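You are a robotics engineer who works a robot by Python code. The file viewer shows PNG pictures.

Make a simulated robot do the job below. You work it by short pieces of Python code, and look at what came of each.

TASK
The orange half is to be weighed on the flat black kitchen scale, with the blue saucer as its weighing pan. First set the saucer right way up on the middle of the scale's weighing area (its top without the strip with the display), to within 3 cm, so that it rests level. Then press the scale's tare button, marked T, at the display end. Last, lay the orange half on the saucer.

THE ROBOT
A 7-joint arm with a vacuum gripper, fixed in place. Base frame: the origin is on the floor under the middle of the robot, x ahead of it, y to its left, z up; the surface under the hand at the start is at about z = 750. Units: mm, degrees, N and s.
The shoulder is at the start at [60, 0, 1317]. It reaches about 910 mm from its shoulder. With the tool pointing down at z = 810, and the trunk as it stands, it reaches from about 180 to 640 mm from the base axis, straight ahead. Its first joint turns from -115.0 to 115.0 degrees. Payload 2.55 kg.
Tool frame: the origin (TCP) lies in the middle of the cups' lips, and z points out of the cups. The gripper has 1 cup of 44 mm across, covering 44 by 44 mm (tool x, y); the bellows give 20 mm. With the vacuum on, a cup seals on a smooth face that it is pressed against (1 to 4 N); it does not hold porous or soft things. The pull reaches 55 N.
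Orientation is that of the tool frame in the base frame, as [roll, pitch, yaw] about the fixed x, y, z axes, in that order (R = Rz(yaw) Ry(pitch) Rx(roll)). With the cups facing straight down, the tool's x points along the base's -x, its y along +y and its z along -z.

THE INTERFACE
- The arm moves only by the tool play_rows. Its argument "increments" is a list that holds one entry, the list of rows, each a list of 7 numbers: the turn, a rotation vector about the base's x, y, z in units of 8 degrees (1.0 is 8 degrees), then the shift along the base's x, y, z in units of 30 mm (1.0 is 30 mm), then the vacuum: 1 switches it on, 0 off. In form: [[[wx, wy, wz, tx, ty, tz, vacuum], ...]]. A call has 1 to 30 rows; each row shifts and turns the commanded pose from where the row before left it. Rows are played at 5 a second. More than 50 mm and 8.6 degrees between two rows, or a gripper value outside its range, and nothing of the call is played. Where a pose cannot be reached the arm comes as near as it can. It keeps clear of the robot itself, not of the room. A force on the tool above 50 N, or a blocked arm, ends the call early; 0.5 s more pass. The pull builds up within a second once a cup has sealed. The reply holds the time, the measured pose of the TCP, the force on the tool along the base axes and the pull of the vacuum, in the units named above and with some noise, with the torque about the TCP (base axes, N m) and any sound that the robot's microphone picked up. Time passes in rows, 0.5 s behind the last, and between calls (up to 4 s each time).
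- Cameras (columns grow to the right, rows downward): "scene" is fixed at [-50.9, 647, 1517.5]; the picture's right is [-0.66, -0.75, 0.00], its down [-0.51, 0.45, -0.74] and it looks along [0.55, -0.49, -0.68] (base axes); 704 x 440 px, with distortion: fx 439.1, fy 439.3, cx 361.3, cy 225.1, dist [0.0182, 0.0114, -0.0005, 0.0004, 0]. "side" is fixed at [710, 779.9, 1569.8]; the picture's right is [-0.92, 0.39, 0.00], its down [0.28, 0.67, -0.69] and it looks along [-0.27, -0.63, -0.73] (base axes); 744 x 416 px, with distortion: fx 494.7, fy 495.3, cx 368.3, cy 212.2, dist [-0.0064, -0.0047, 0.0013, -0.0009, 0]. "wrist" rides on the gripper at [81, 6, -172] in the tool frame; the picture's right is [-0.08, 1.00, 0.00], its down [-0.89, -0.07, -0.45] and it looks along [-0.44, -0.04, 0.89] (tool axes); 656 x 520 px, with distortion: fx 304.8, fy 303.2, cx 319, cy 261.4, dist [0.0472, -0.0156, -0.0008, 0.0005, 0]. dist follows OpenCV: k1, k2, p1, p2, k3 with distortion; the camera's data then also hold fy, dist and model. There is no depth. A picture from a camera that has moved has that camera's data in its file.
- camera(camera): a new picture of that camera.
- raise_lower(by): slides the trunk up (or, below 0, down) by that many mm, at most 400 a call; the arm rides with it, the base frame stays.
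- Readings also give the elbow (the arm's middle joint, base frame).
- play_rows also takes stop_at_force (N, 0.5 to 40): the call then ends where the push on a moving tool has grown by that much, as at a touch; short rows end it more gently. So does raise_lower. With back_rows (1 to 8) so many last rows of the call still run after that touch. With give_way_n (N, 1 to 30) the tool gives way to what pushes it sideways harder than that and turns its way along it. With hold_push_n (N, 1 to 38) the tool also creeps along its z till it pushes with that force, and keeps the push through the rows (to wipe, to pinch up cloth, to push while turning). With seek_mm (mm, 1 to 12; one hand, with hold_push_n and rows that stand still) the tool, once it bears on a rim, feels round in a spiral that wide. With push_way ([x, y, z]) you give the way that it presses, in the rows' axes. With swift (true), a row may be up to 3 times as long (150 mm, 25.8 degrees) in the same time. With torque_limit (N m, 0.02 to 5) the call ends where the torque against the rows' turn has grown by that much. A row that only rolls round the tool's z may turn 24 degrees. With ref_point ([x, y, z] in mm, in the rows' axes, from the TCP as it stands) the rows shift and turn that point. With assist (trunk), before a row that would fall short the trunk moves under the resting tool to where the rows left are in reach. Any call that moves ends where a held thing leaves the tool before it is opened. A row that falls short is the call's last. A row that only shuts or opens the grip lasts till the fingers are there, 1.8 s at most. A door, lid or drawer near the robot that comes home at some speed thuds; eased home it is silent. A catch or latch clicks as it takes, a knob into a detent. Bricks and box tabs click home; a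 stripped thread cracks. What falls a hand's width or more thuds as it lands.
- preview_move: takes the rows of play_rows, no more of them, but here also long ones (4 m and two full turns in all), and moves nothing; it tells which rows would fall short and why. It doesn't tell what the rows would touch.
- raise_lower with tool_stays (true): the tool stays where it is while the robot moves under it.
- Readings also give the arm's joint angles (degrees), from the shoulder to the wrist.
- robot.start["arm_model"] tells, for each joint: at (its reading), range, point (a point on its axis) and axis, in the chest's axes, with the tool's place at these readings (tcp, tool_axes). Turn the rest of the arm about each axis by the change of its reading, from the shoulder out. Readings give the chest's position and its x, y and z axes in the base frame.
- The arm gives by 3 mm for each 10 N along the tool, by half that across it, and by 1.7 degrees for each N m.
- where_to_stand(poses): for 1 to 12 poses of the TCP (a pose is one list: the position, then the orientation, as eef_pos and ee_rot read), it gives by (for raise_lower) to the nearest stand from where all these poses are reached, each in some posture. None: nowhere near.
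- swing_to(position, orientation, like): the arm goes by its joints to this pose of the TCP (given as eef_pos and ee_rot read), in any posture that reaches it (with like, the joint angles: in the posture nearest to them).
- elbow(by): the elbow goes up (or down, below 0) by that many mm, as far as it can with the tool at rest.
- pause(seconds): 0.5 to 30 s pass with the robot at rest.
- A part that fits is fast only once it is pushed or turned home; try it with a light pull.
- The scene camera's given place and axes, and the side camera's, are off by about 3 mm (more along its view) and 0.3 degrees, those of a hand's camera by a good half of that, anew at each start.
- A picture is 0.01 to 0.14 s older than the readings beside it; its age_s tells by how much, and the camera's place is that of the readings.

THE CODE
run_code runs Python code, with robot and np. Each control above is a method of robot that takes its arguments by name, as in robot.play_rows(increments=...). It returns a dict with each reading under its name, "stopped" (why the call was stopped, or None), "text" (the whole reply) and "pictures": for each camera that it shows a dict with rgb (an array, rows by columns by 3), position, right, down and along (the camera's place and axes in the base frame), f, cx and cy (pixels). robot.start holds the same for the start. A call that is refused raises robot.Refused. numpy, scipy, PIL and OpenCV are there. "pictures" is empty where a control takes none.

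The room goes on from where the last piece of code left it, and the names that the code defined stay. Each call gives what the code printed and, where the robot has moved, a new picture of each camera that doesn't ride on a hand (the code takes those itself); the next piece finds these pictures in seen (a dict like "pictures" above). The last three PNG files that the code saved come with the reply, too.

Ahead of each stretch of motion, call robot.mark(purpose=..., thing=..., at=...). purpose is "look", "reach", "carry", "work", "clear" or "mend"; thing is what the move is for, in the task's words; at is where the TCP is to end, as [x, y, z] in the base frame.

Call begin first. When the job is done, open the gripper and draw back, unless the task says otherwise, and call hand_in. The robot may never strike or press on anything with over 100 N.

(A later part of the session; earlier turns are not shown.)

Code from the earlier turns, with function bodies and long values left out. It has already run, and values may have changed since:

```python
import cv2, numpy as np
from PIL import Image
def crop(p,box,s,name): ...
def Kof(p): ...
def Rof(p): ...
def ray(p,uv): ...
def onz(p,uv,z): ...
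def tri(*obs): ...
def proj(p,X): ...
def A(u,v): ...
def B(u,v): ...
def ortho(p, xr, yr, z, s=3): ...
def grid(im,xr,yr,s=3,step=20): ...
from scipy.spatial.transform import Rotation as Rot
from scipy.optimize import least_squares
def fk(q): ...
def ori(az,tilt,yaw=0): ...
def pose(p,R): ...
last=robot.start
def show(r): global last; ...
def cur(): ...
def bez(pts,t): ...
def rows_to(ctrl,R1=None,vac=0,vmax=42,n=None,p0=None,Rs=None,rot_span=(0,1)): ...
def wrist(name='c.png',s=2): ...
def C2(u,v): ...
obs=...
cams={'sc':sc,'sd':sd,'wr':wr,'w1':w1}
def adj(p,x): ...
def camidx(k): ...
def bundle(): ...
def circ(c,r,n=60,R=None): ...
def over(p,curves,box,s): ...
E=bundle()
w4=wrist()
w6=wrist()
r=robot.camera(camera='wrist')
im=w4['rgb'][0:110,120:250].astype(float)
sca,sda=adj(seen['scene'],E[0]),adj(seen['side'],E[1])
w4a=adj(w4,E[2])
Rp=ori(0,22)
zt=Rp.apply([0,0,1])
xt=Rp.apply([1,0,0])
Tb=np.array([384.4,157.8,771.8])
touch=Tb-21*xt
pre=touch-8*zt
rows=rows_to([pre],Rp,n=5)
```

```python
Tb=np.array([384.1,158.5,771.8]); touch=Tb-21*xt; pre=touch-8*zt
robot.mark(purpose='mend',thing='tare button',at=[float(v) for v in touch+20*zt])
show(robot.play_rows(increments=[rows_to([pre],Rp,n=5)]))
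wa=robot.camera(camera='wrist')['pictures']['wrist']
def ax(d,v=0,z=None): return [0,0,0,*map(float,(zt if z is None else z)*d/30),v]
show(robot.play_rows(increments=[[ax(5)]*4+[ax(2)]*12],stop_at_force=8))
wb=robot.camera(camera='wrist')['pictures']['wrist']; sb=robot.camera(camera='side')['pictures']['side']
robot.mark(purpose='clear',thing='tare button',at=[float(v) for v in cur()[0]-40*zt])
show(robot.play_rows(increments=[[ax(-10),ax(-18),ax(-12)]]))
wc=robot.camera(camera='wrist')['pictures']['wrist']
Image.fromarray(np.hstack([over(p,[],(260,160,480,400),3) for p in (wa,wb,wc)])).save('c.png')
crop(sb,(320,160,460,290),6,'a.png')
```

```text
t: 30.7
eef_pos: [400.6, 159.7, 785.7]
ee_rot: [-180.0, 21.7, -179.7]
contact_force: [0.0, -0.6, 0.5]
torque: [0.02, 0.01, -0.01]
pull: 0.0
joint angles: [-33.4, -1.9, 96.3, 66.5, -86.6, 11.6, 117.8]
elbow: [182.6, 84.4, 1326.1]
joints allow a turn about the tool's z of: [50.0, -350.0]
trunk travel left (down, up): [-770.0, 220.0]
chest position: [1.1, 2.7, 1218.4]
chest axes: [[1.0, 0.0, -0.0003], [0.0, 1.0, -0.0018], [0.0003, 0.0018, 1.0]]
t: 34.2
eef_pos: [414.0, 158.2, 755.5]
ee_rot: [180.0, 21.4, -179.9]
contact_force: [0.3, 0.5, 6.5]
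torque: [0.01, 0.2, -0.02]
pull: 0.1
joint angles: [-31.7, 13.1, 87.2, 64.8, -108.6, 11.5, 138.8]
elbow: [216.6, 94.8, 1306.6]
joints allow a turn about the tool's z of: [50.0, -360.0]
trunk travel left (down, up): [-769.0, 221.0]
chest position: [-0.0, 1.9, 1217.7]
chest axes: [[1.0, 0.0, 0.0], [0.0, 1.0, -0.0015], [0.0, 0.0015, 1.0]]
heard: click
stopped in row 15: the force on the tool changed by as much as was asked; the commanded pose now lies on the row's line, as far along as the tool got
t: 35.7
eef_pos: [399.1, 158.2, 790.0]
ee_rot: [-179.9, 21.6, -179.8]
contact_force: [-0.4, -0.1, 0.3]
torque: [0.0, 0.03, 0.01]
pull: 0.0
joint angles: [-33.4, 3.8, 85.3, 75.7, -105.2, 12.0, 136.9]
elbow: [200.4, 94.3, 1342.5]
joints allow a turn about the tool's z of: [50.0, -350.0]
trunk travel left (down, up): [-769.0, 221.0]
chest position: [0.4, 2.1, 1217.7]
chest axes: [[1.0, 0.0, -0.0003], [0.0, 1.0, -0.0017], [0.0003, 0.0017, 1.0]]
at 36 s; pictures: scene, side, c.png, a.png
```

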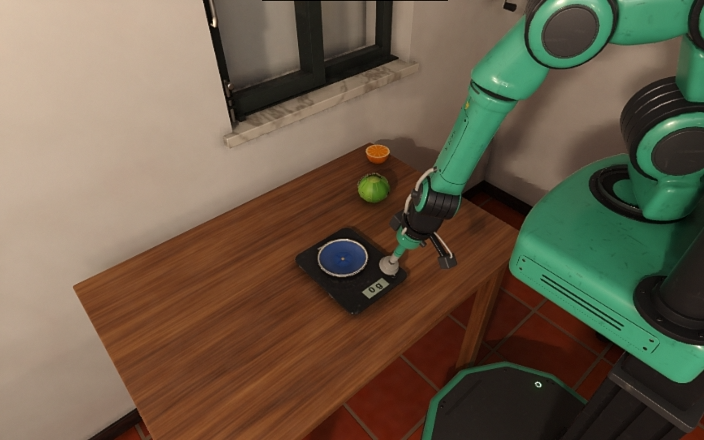

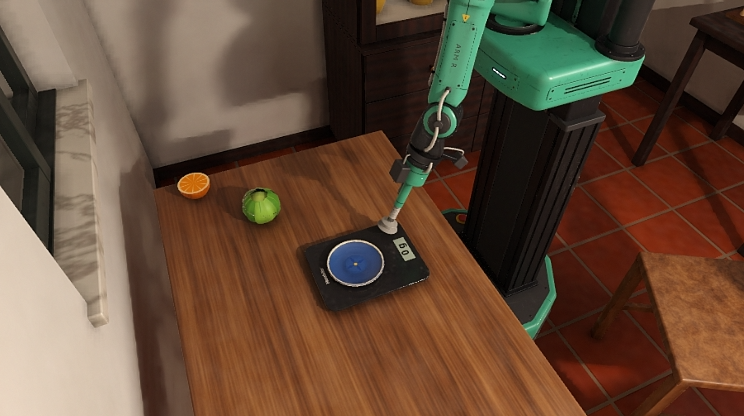

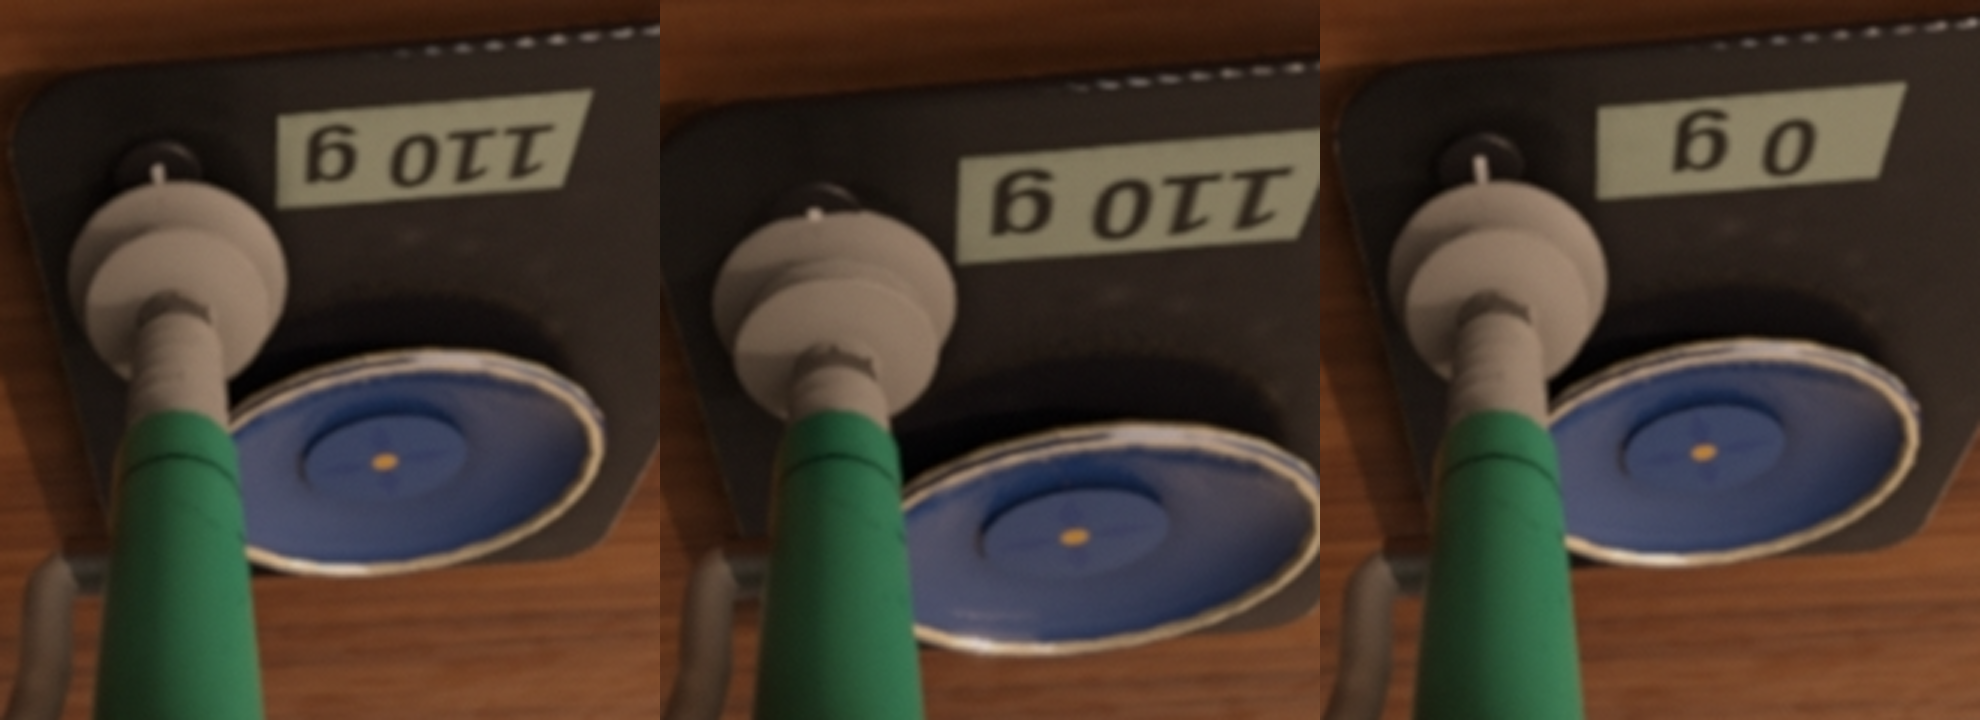

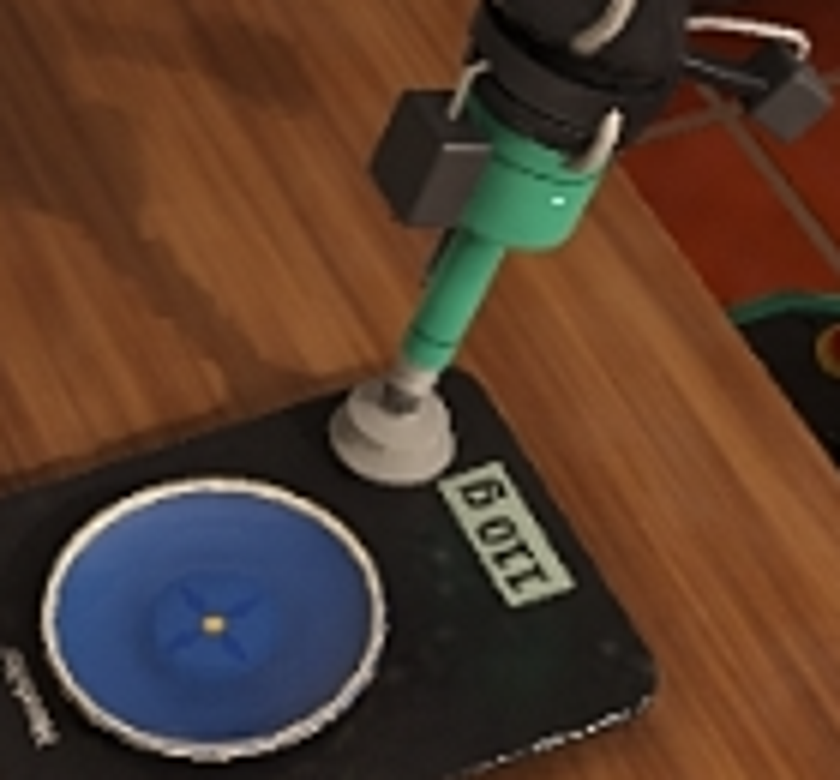

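```python
Ro=ori(-11.5,20,-11.5); zo=Ro.apply([0,0,1])
c=np.array([752,-140.7,787.]); hov=c-55*zo; high=hov+[0,0,112]
rows=rows_to([[400,150,900],[590,-40,965],high],Ro,vmax=44)
pv=robot.preview_move(increments=[rows])['text'];print(pv,len(rows))
if pv.startswith('every'):
    robot.mark(purpose='reach',thing='orange half',at=[float(v) for v in hov])
    show(robot.play_rows(increments=[rows]))
    w7=wrist('b.png')
    if np.linalg.norm(cur()[0]-high)<8 and last['stopped'] is None:
        show(robot.raise_lower(by=-112))
        w8=wrist()
```

```text
every row is in reach 16
t: 39.8
eef_pos: [733.7, -136.3, 951.5]
ee_rot: [179.8, 20.3, 168.4]
contact_force: [-0.5, -0.1, 0.1]
torque: [0.01, -0.01, -0.02]
pull: 0.0
joint angles: [11.6, 72.1, -19.3, 66.2, 0.3, 40.5, -0.2]
elbow: [350.1, -56.7, 1329.6]
joints allow a turn about the tool's z of: [170.0, -170.0]
trunk travel left (down, up): [-769.0, 221.0]
chest position: [1.7, 1.4, 1216.4]
chest axes: [[1.0, 0.0, -0.0017], [0.0, 1.0, -0.0006], [0.0017, 0.0006, 1.0]]
t: 41.8
eef_pos: [732.7, -136.4, 840.9]
ee_rot: [179.9, 20.4, 168.4]
contact_force: [-0.7, -0.5, -0.9]
torque: [0.0, -0.03, -0.01]
pull: 0.1
joint angles: [11.6, 72.5, -19.3, 65.8, 0.3, 40.6, -0.2]
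elbow: [351.0, -58.7, 1219.1]
trunk travel left (down, up): [-657.0, 333.0]
chest position: [2.3, 1.0, 1106.4]
chest axes: [[1.0, 0.0, -0.0017], [0.0, 1.0, -0.0006], [0.0017, 0.0006, 1.0]]
at 42 s; pictures: scene, side, b.png, c.png
```

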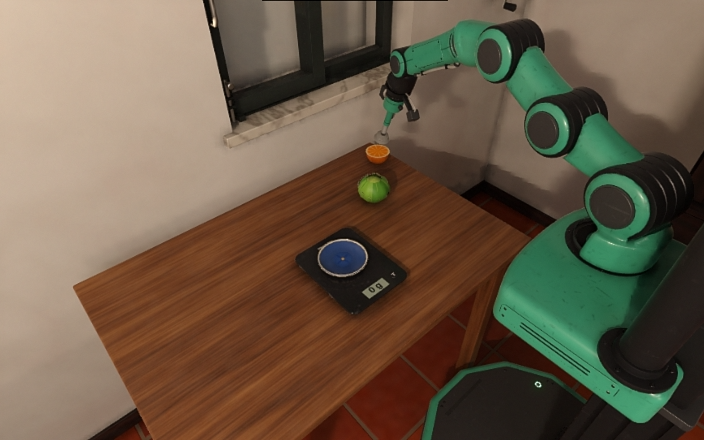

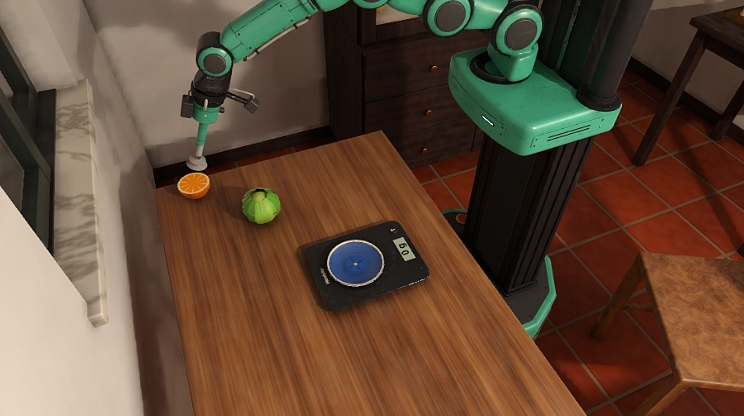

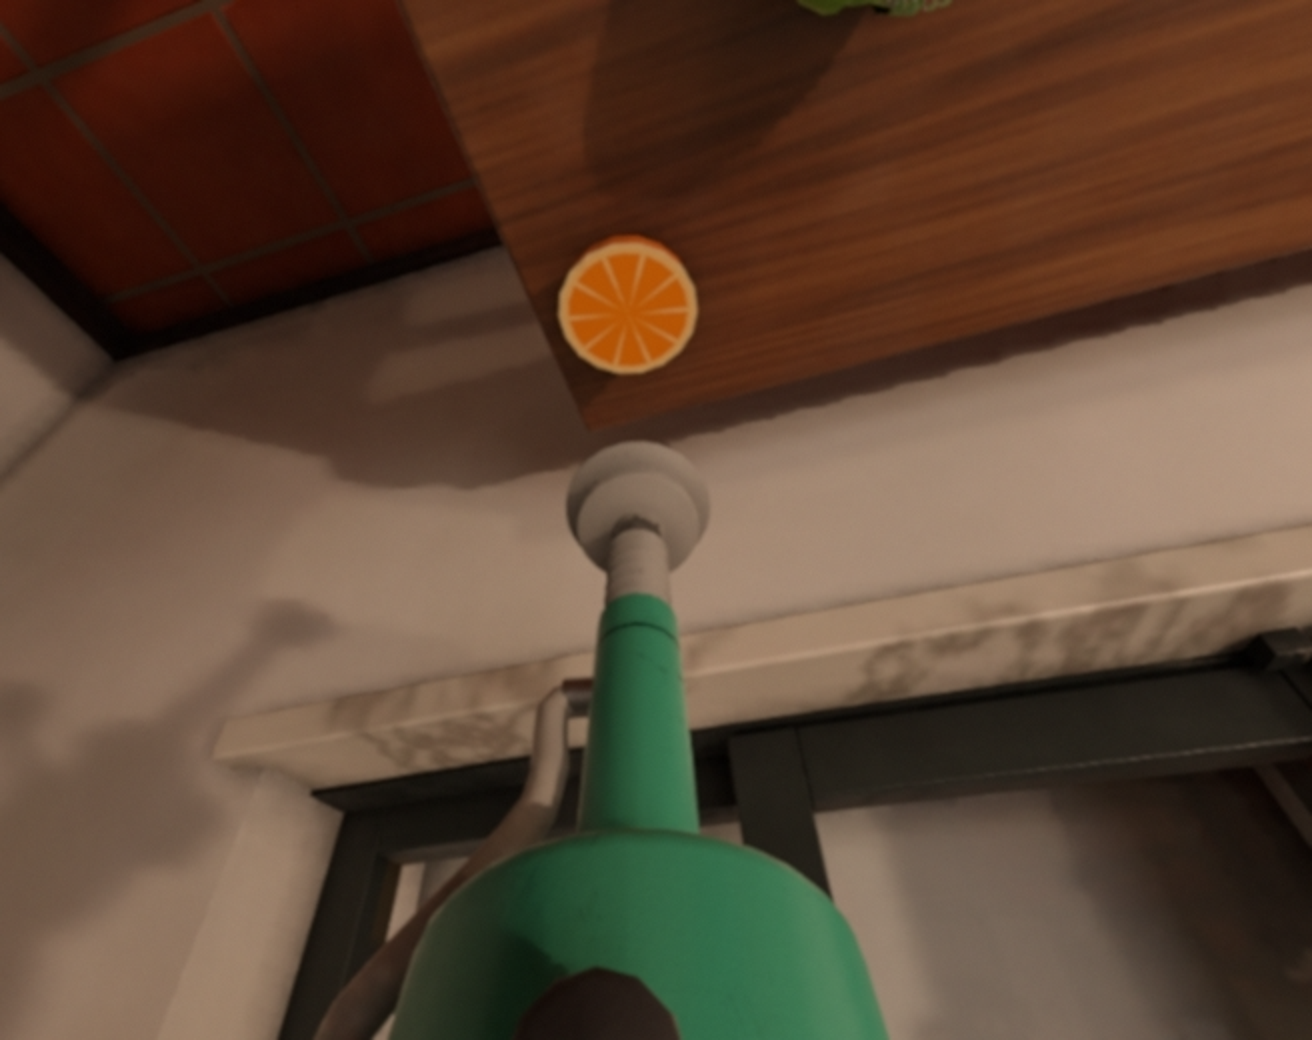

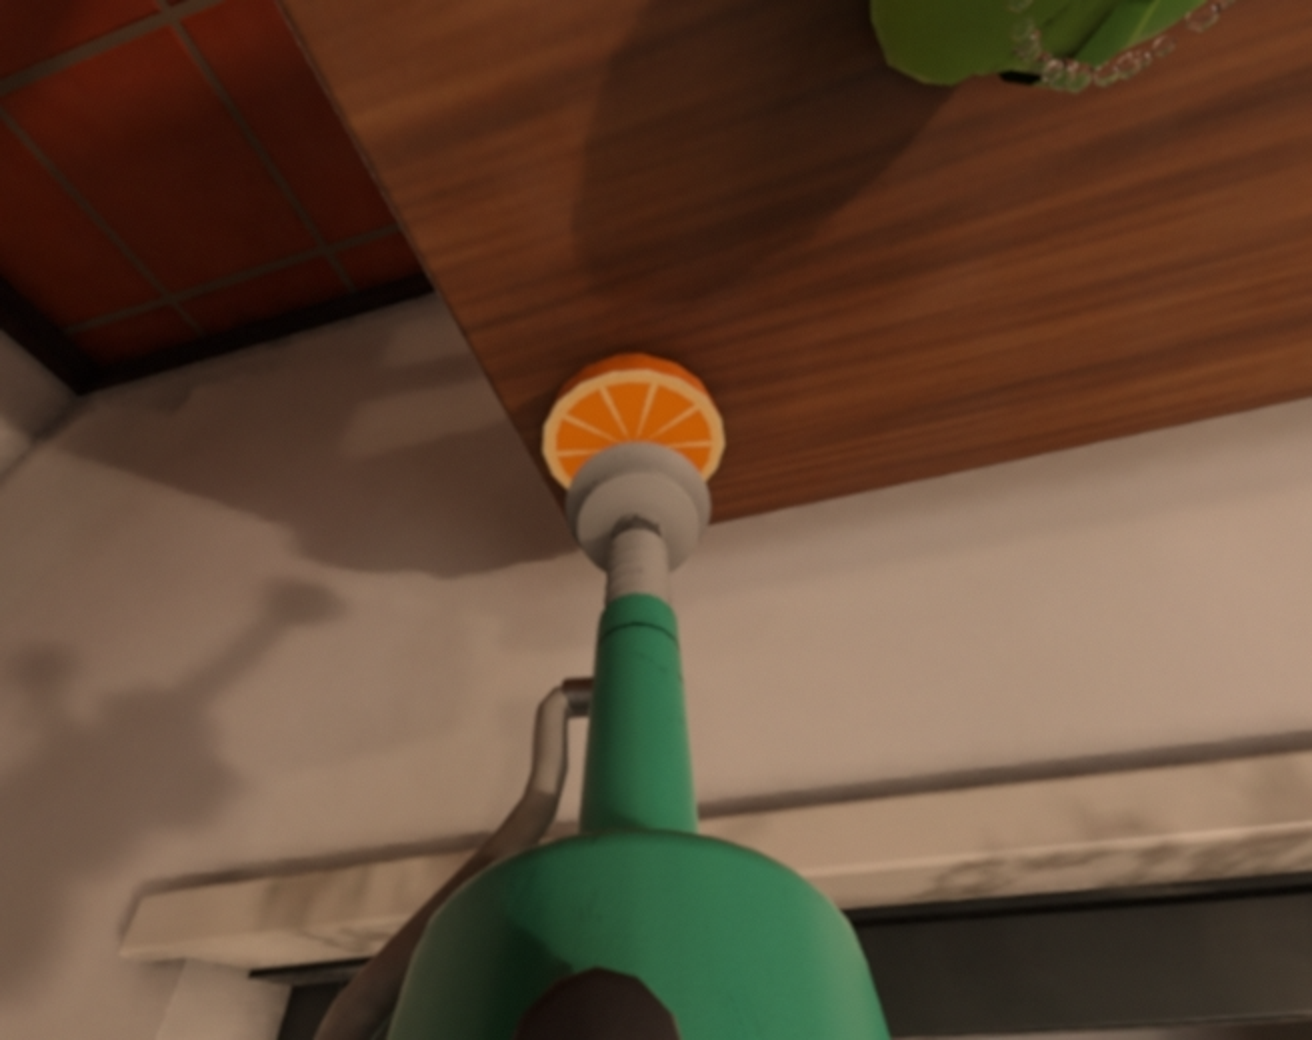

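```python
cams['w7']=w7; obs['orange']['w7']=C2(628,312)
E=bundle()
def edge(p,pts): return [(adj(p,E[2]),C2(*q)) for q in pts]
ed=edge(w7,[(558,308),(698,306),(628,375),(628,240),(578,260),(678,260),(580,356),(677,355)])+edge(w8,[(542,445),(725,440),(633,368),(567,393),(700,391),(555,484),(713,477)])
def res(x): return [np.linalg.norm(onz(p,uv,x[2])[:2]-x[:2])-x[3] for p,uv in ed]
s=least_squares(res,[754,-141,787,36]);print(s.x.round(1),s.fun.round(1))
for t in (20,19,18,17,16):
    R=ori(-11.5,t,-11.5);z=R.apply([0,0,1])
    for cc in ([748,-140.5,787],[752,-141,787]):
        cc=np.array(cc)
        rows=rows_to([cc-16*z],R,n=4)+[ax(16,0,z),ax(10,0,z)]
        print(t,cc,robot.preview_move(increments=[rows])['text'][:130])
```

```text
[[ 0.09 -0.23 -0.11  1.37 -0.73  4.76]
 [ 0.04 -0.13  0.    1.18  1.31 -2.62]
 [ 0.06  0.04 -0.24  0.48  0.01  1.24]] 0.5539105878663377
dot [405.8 464.9 756.1]
T [384.6 158.4 770.9]
orange [ 753.4 -140.2  785.7]
logo [560.9 212.8 768. ]
d0 [397.3 243.3 769. ]
d1 [372.7 243.4 767.9]
d2 [372.5 182.6 767.6]
d3 [397.2 182.7 768.6]
tc [841.9 696.5 751.6]
tc2 [ 252.1 -191.9  749.8]
sill [931.7 232.5 893.1]
[ 750.5 -139.9  792.2   35.6] [-0.7  0.3  0.6  0.4 -0.1  0.4 -0.5  0.3 -0.3 -0.8  0.6 -0.  -0.4  0.9
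 -0.4]
20 [ 748.  -140.5  787. ] every row is in reach
20 [ 752 -141  787] every row is in reach
19 [ 748.  -140.5  787. ] every row is in reach
19 [ 752 -141  787] every row is in reach
18 [ 748.  -140.5  787. ] every row is in reach
18 [ 752 -141  787] every row is in reach
17 [ 748.  -140.5  787. ] every row is in reach
17 [ 752 -141  787] every row is in reach
16 [ 748.  -140.5  787. ] every row is in reach
16 [ 752 -141  787] would fall short: row 5 (row 5: joint 6 at its end (1 is at the shoulder); short by 7.0 mm and 0.0 degrees; no clear posture reach
at 42 s; pictures: scene, side
```

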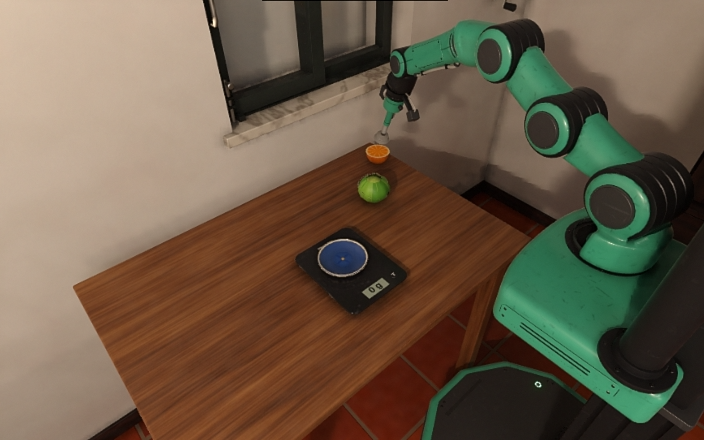

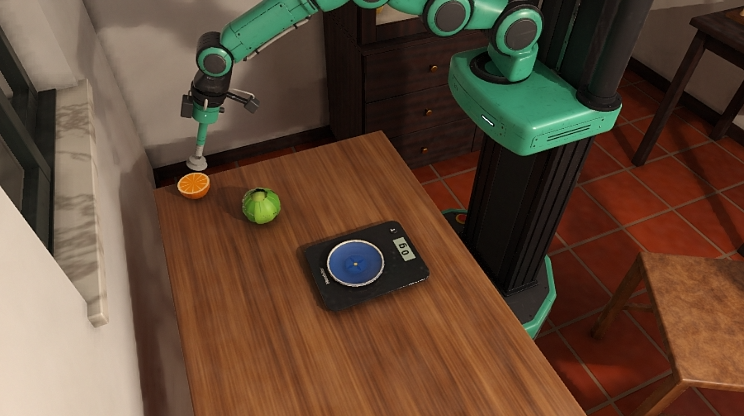

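```python
Rg=ori(-11.5,17.5,-11.5); zg=Rg.apply([0,0,1])
c=np.array([748.5,-139.5,788.]); dirn=np.array([.12,-.025,-1]);dirn/=np.linalg.norm(dirn)
robot.mark(purpose='reach',thing='orange half',at=[float(v) for v in c])
show(robot.play_rows(increments=[rows_to([c-18*dirn],Rg,n=4)]))
show(robot.play_rows(increments=[[ax(4,1,dirn)]*2+[ax(2.5,1,dirn)]*10],stop_at_force=3))
w9=wrist()
Image.fromarray(np.hstack([over(robot.camera(camera='side')['pictures']['side'],[],(155,130,235,210),8),over(robot.camera(camera='scene')['pictures']['scene'],[],(340,100,420,180),8)])).save('a.png')
```

```text
t: 43.8
eef_pos: [745.9, -140.1, 803.9]
ee_rot: [-179.8, 17.4, 168.4]
contact_force: [0.1, 0.7, -0.4]
torque: [0.02, 0.01, 0.0]
pull: 0.1
joint angles: [11.5, 83.6, -19.0, 49.2, -0.2, 48.8, 0.2]
elbow: [367.2, -63.0, 1160.3]
joints allow a turn about the tool's z of: [170.0, -170.0]
trunk travel left (down, up): [-657.0, 333.0]
chest position: [2.6, 1.0, 1106.4]
chest axes: [[1.0, 0.0, -0.0019], [0.0, 1.0, -0.0005], [0.0019, 0.0005, 1.0]]
t: 46.5
eef_pos: [745.0, -139.6, 783.4]
ee_rot: [-179.8, 17.3, 168.4]
contact_force: [-0.6, -0.5, 0.4]
torque: [0.03, 0.07, 0.03]
pull: 54.7
joint angles: [11.5, 89.0, -18.1, 41.3, -0.2, 50.7, 0.2]
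elbow: [369.9, -60.8, 1126.7]
joints allow a turn about the tool's z of: [170.0, -170.0]
trunk travel left (down, up): [-659.0, 331.0]
chest position: [-4.6, 2.5, 1107.2]
chest axes: [[1.0, 0.0, 0.0047], [0.0, 1.0, -0.0018], [-0.0047, 0.0018, 1.0]]
stopped in row 11: the force on the tool changed by as much as was asked; the commanded pose now lies on the row's line, as far along as the tool got
at 46 s; pictures: scene, side, c.png, a.png
```

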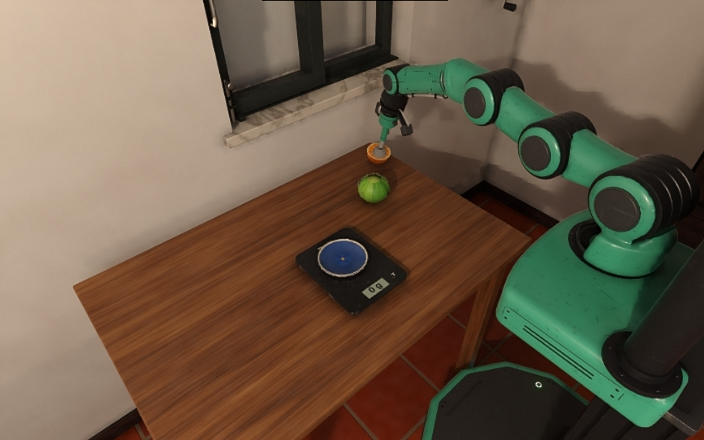

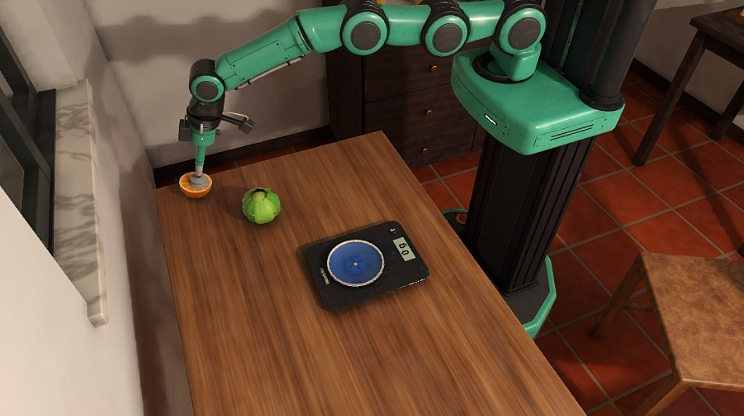

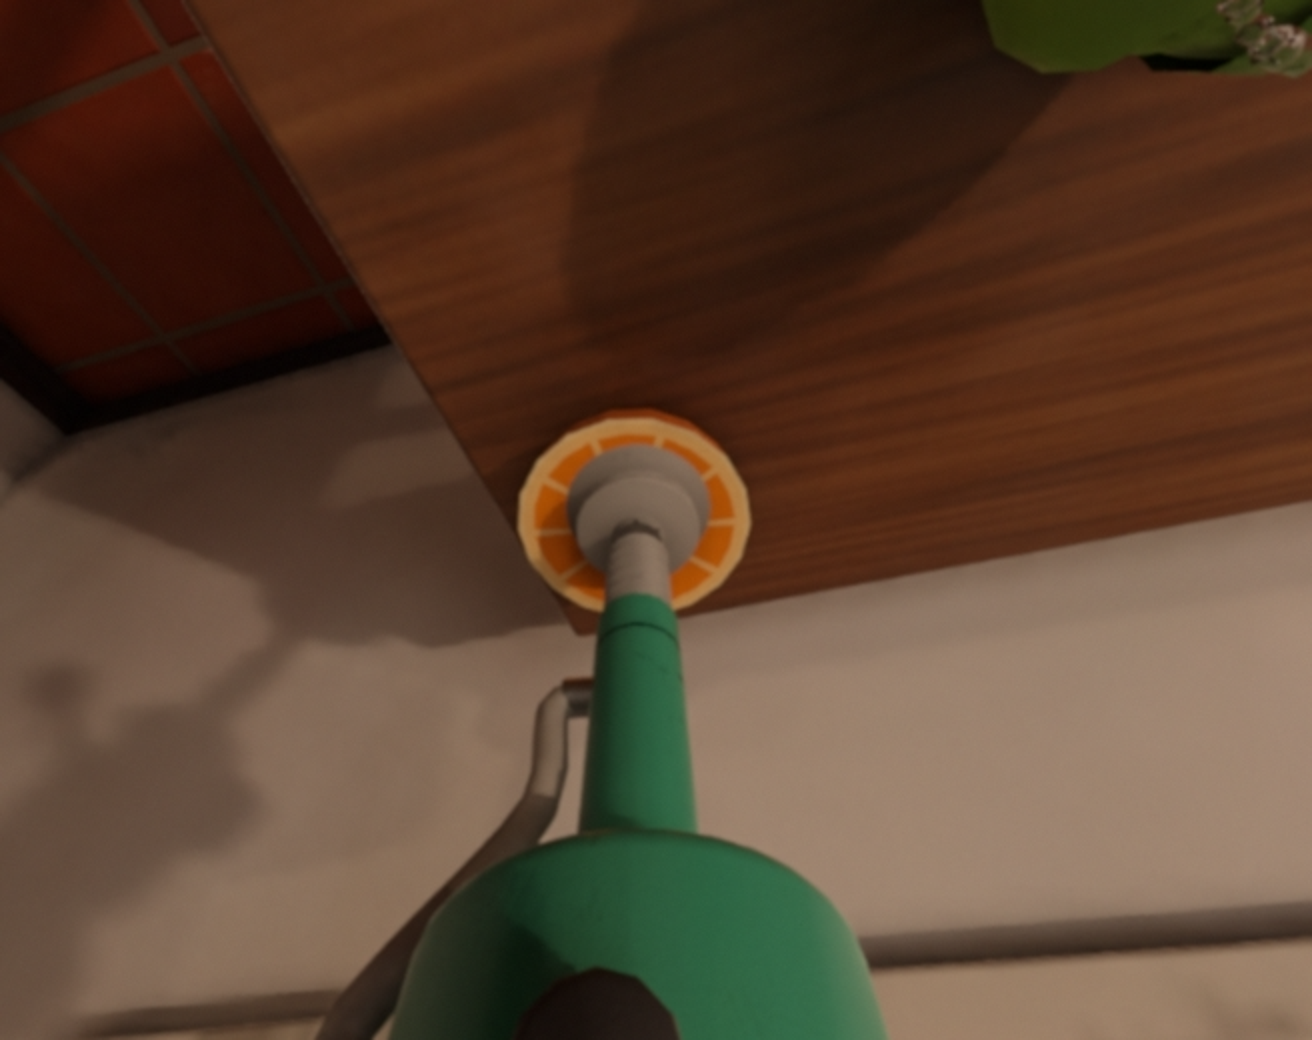

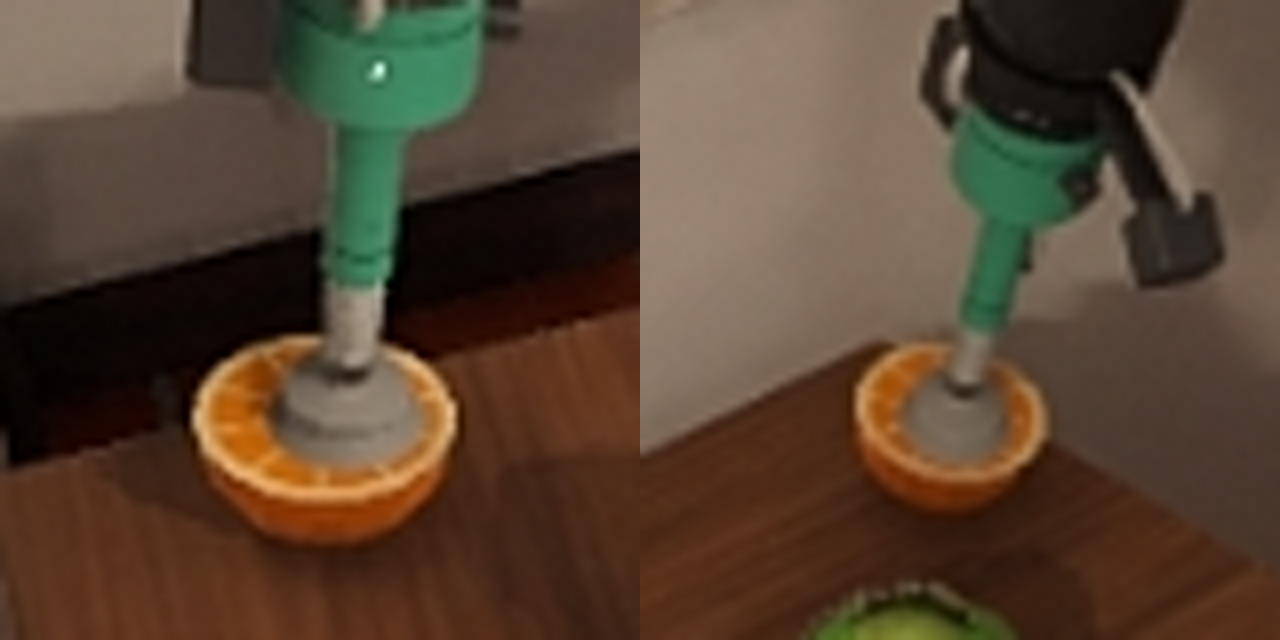

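```python
Rf=ori(0,0,0)
rows=rows_to([[735,-140,920],[520,-160,880],[492,213,930],[492,213,828]],Rf,vac=1,vmax=38,rot_span=(.1,.92))
W=cur()[0]+np.cumsum(np.array(rows)[:,3:6]*30,axis=0)
cl=(np.linalg.norm(W-[632,-8,790],axis=1)-45-37).min();print('clear',cl,len(rows));print(W.round())
pv=robot.preview_move(increments=[rows])['text'];print(pv)
if pv.startswith('every') and cl>25:
    robot.mark(purpose='carry',thing='orange half',at=[492,213,810])
    show(robot.play_rows(increments=[rows]))
    w10=wrist()
    s1=robot.camera(camera='side')['pictures']['side'];s2=robot.camera(camera='scene')['pictures']['scene']
    Image.fromarray(np.hstack([over(s1,[],(305,200,405,300),8),over(s2,[],(295,195,395,295),8)])).save('a.png')
```

```text
clear 36.81645468747517 20
[[ 745. -140.  788.]
 [ 742. -140.  800.]
 [ 736. -140.  819.]
 [ 721. -138.  841.]
 [ 697. -132.  860.]
 [ 668. -120.  874.]
 [ 639. -101.  883.]
 [ 612.  -77.  889.]
 [ 589.  -50.  892.]
 [ 568.  -21.  894.]
 [ 551.   10.  894.]
 [ 536.   43.  893.]
 [ 523.   76.  891.]
 [ 512.  110.  887.]
 [ 504.  143.  881.]
 [ 498.  173.  872.]
 [ 494.  196.  859.]
 [ 492.  209.  844.]
 [ 492.  213.  832.]
 [ 492.  213.  828.]]
every row is in reach
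t: 51.6
eef_pos: [494.9, 213.0, 825.9]
ee_rot: [179.7, -0.3, 179.8]
contact_force: [-0.1, 0.0, -2.1]
torque: [0.01, 0.1, 0.0]
pull: 54.5
joint angles: [-25.7, 48.4, -7.5, 96.8, 0.6, 42.6, 25.5]
elbow: [283.3, 107.1, 1308.3]
joints allow a turn about the tool's z of: [140.0, -190.0]
trunk travel left (down, up): [-659.0, 331.0]
chest position: [-2.6, 0.2, 1106.8]
chest axes: [[1.0, 0.0, 0.0018], [0.0, 1.0, -0.0004], [-0.0018, 0.0004, 1.0]]
at 52 s; pictures: scene, side, c.png, a.png
```

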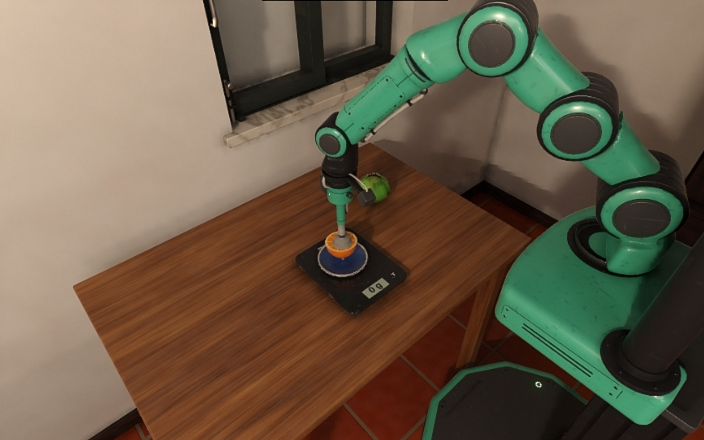

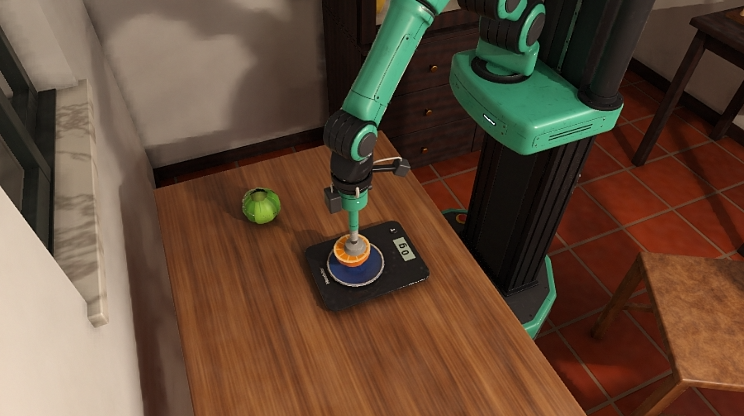

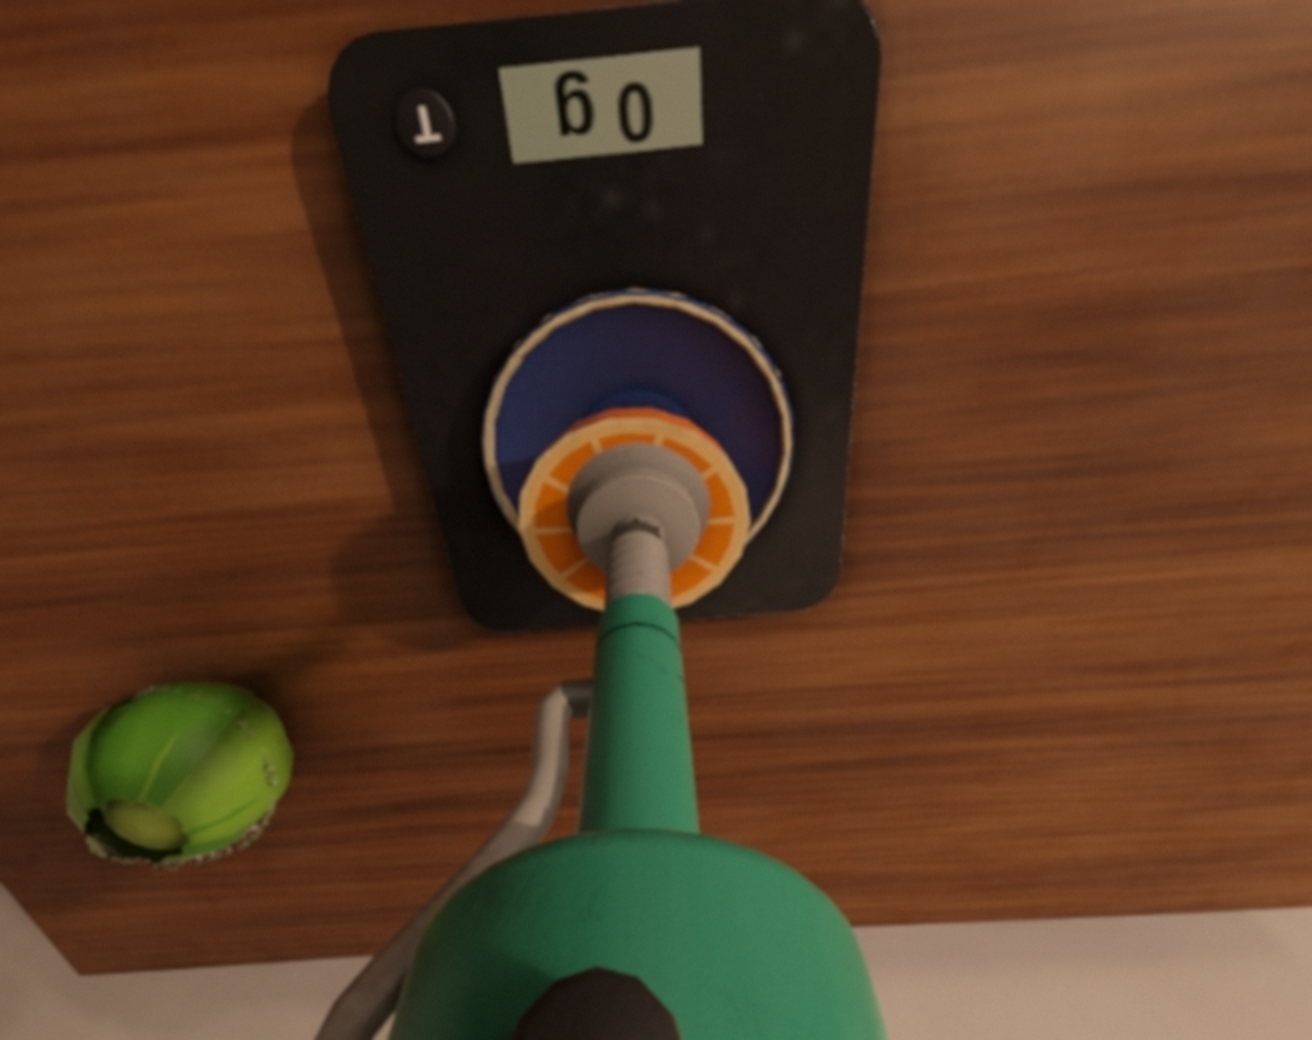

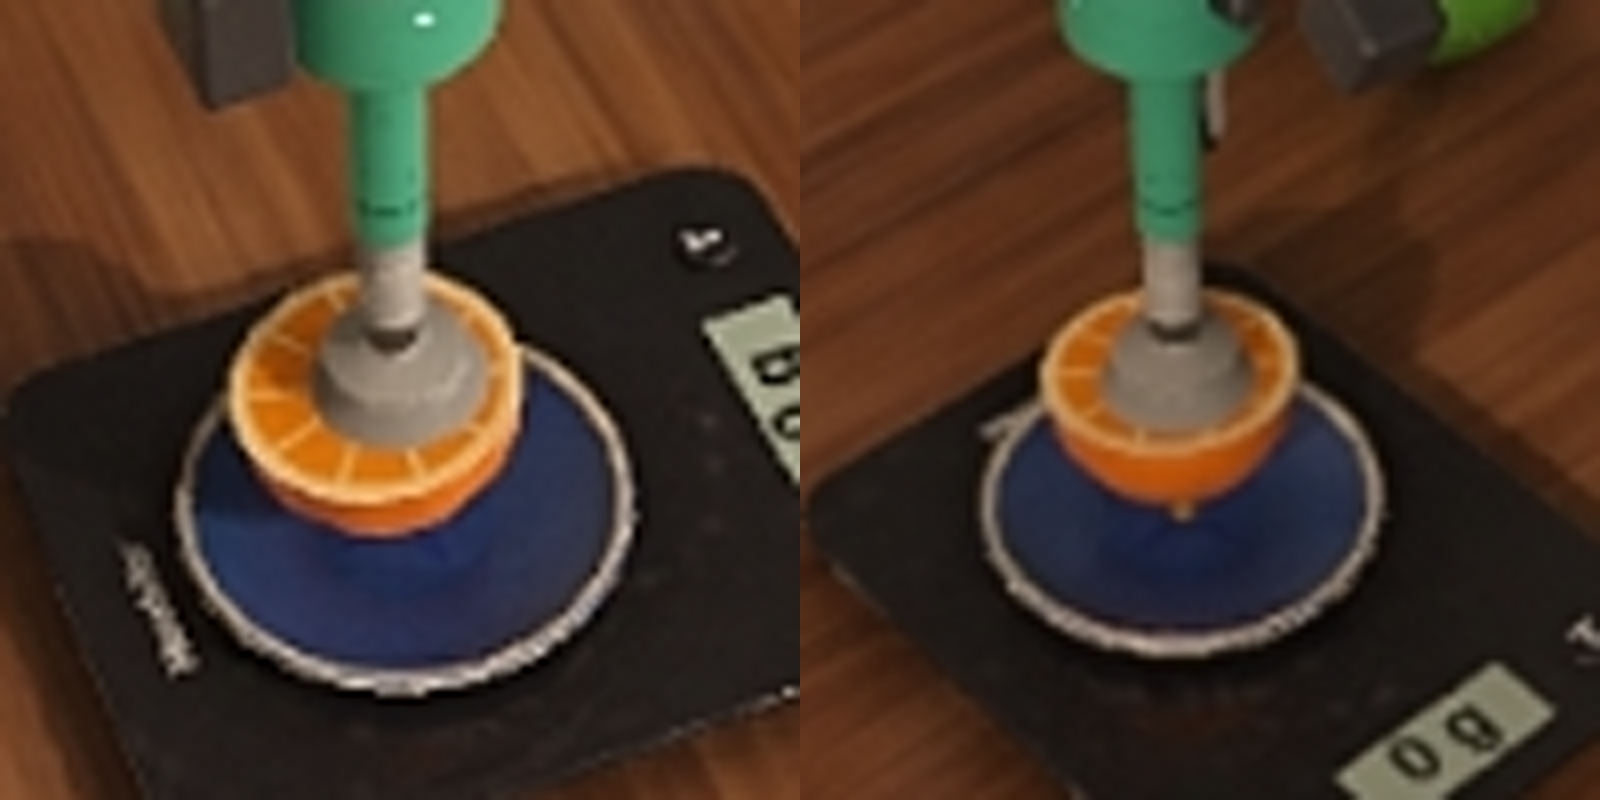

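```python
s1a,s2a,w10a=adj(s1,E[1]),adj(s2,E[0]),adj(w10,E[2])
pts=[(s1a,(305+(u+.5)/8-.5,200+(v+.5)/8-.5)) for u,v in [(230,392),(262,318),(340,273),(470,290),(521,365),(480,460),(370,503),(265,467)]]
pts+=[(s2a,(295+(u-800+.5)/8-.5,195+(v+.5)/8-.5)) for u,v in [(1041,375),(1080,315),(1250,302),(1299,362),(1260,427),(1165,453),(1075,430)]]
pts+=[(w10a,C2(u,v)) for u,v in [(519,520),(750,517),(635,418),(550,450),(718,448),(555,585),(718,582)]]
def res(x):
    Q=circ(x[:3],x[5],720,Rot.from_rotvec(np.radians([x[3],x[4],0])))
    out=[]
    for p,uv in pts:
        out.append(cv2.pointPolygonTest((proj(p,Q)-uv).astype(np.float32),(0.,0.),True))
    return out
s=least_squares(res,[499,212,828,1,8,36],diff_step=1e-4,x_scale=[1,1,1,2,2,1]);print(s.x.round(1),np.round(s.fun,1))
print('saucer dot',onz(s2a,(295+384.5/8-.5,195+512.5/8-.5),774))
```

```text
[5.003e+02 2.118e+02 8.259e+02 2.000e-01 5.600e+00 3.550e+01] [ 0.  -0.2 -0.2  0.  -0.1 -0.1 -0.   0.3 -0.4 -0.4  0.3 -0.1 -0.5 -0.1
  0.  -0.3 -0.1  0.1  0.2  0.1  0.3  0.1]
saucer dot [493.9061534  214.35735541 774.        ]
at 52 s; pictures: none, as the robot has not moved
```

```python
robot.mark(purpose='carry',thing='orange half',at=[489.5,214.5,808])
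rows=[[0,-2/8,0,-1.8/30,0.5/30,-3/30,1]]*3+[[0,0,0,0,0,-2/30,1]]*11
show(robot.play_rows(increments=[rows],stop_at_force=2.5))
w11=wrist()
```

```text
t: 54.0
eef_pos: [489.6, 214.1, 806.7]
ee_rot: [179.7, 6.2, 179.9]
contact_force: [0.0, 0.2, -0.9]
torque: [0.05, 0.1, -0.01]
pull: 55.2
joint angles: [-27.8, 45.6, -4.7, 103.2, -5.1, 30.4, 32.1]
elbow: [271.5, 109.4, 1311.5]
joints allow a turn about the tool's z of: [140.0, -200.0]
trunk travel left (down, up): [-659.0, 331.0]
chest position: [-1.9, 0.2, 1106.6]
chest axes: [[1.0, 0.0, 0.0026], [0.0, 1.0, -0.0004], [-0.0026, 0.0004, 1.0]]
stopped in row 10: the force on the tool changed by as much as was asked; the commanded pose now lies on the row's line, as far along as the tool got
at 54 s; pictures: scene, side, c.png
```

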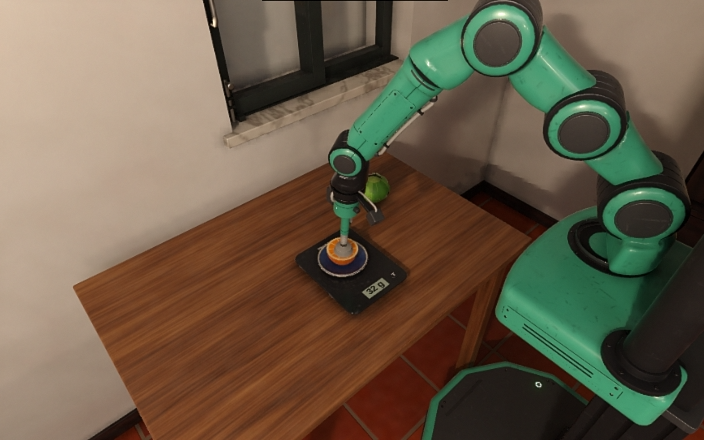

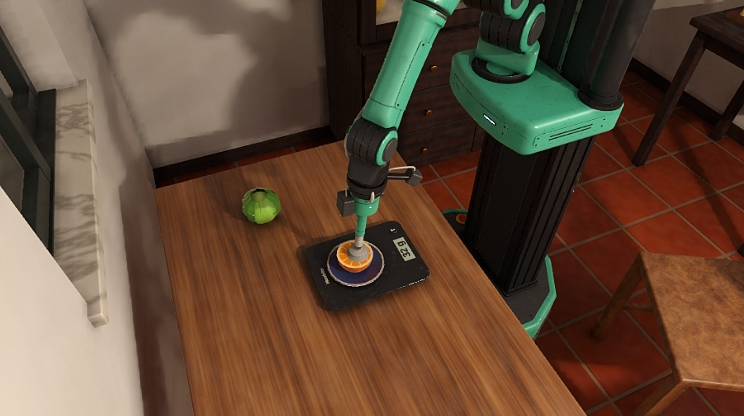

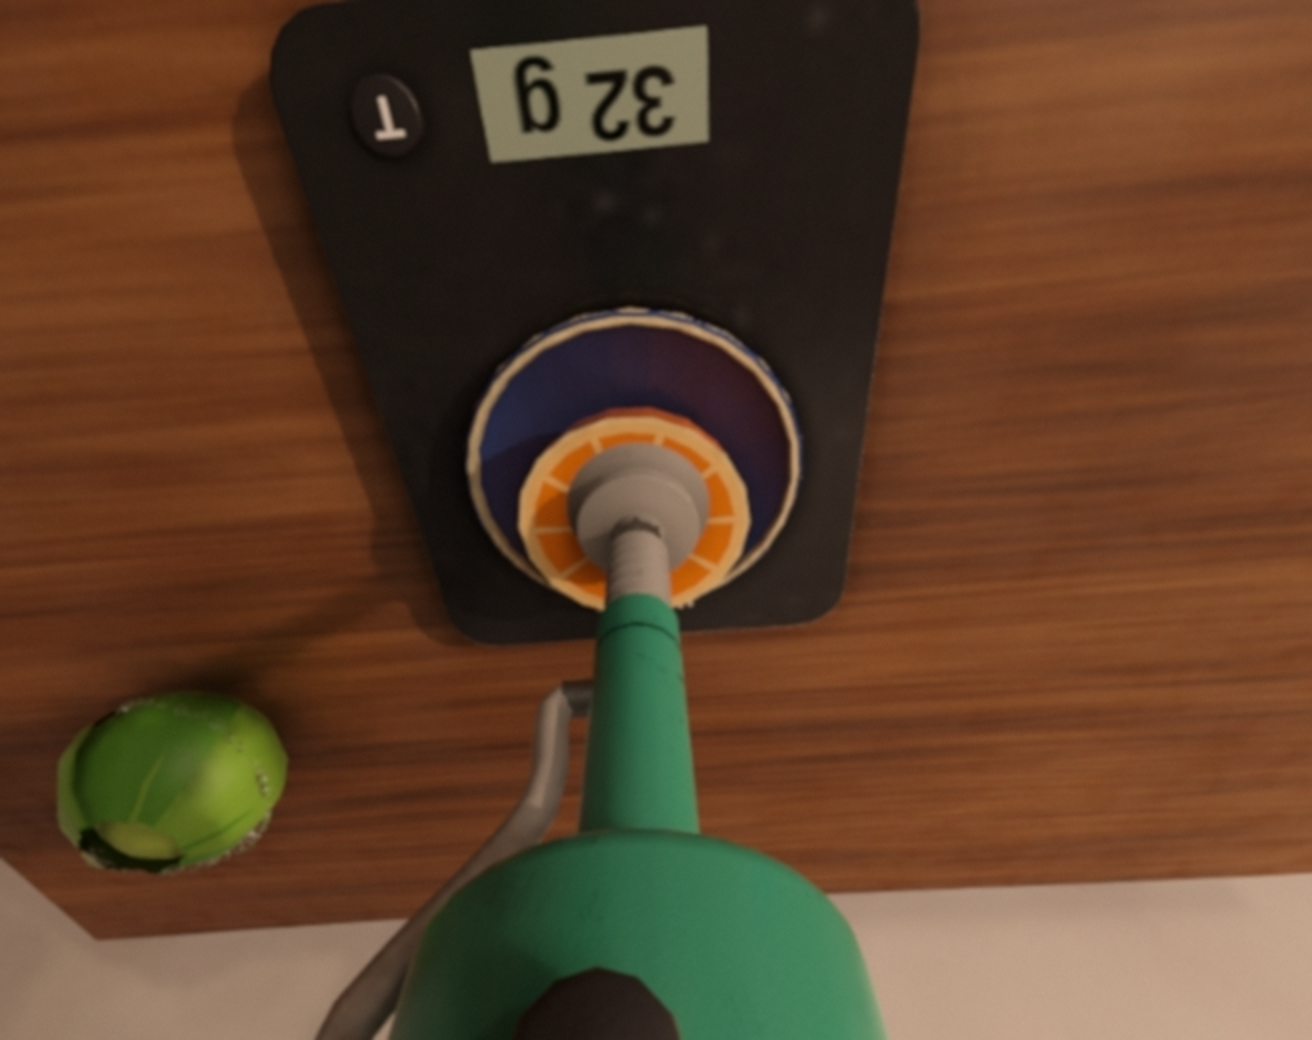

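```python
robot.mark(purpose='clear',thing='orange half',at=[470,205,945])
show(robot.play_rows(increments=[[[0,0,0,0,0,0,0]]]))
if last['pull']<3:
    rows=rows_to([[486,214,880],[470,205,945]],None,vac=0,vmax=28)
    pv=robot.preview_move(increments=[rows])['text'];print(pv)
    if pv.startswith('every'): show(robot.play_rows(increments=[rows]))
w12=wrist()
s1=robot.camera(camera='side')['pictures']['side'];s2=robot.camera(camera='scene')['pictures']['scene']
Image.fromarray(np.hstack([over(s1,[],(295,190,435,320),6),over(s2,[],(280,195,420,325),6)])).save('a.png')
```

```text
t: 55.6
eef_pos: [489.6, 215.3, 804.9]
ee_rot: [179.8, 6.2, 179.9]
contact_force: [-0.1, 0.3, 0.9]
mean force: [-0.1, -0.02, 0.31]
torque: [-0.02, 0.02, 0.03]
pull: 0.1
joint angles: [-27.9, 44.9, -4.6, 104.1, -5.3, 30.1, 32.4]
elbow: [269.8, 112.3, 1314.0]
joints allow a turn about the tool's z of: [140.0, -200.0]
trunk travel left (down, up): [-659.0, 331.0]
chest position: [0.2, 2.4, 1107.0]
chest axes: [[1.0, 0.0, -0.0009], [0.0, 1.0, -0.002], [0.0009, 0.002, 1.0]]
every row is in reach
t: 57.7
eef_pos: [471.9, 204.0, 947.7]
ee_rot: [179.8, 6.2, 179.9]
contact_force: [0.1, 0.5, 0.1]
torque: [-0.01, -0.01, 0.0]
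pull: 0.0
joint angles: [-27.7, 27.9, -9.0, 108.4, -3.6, 47.1, 30.1]
elbow: [200.5, 70.9, 1382.2]
joints allow a turn about the tool's z of: [140.0, -200.0]
trunk travel left (down, up): [-659.0, 331.0]
chest position: [-0.0, 2.2, 1107.0]
chest axes: [[1.0, 0.0, -0.0007], [0.0, 1.0, -0.0018], [0.0007, 0.0018, 1.0]]
at 58 s; pictures: scene, side, c.png, a.png
```

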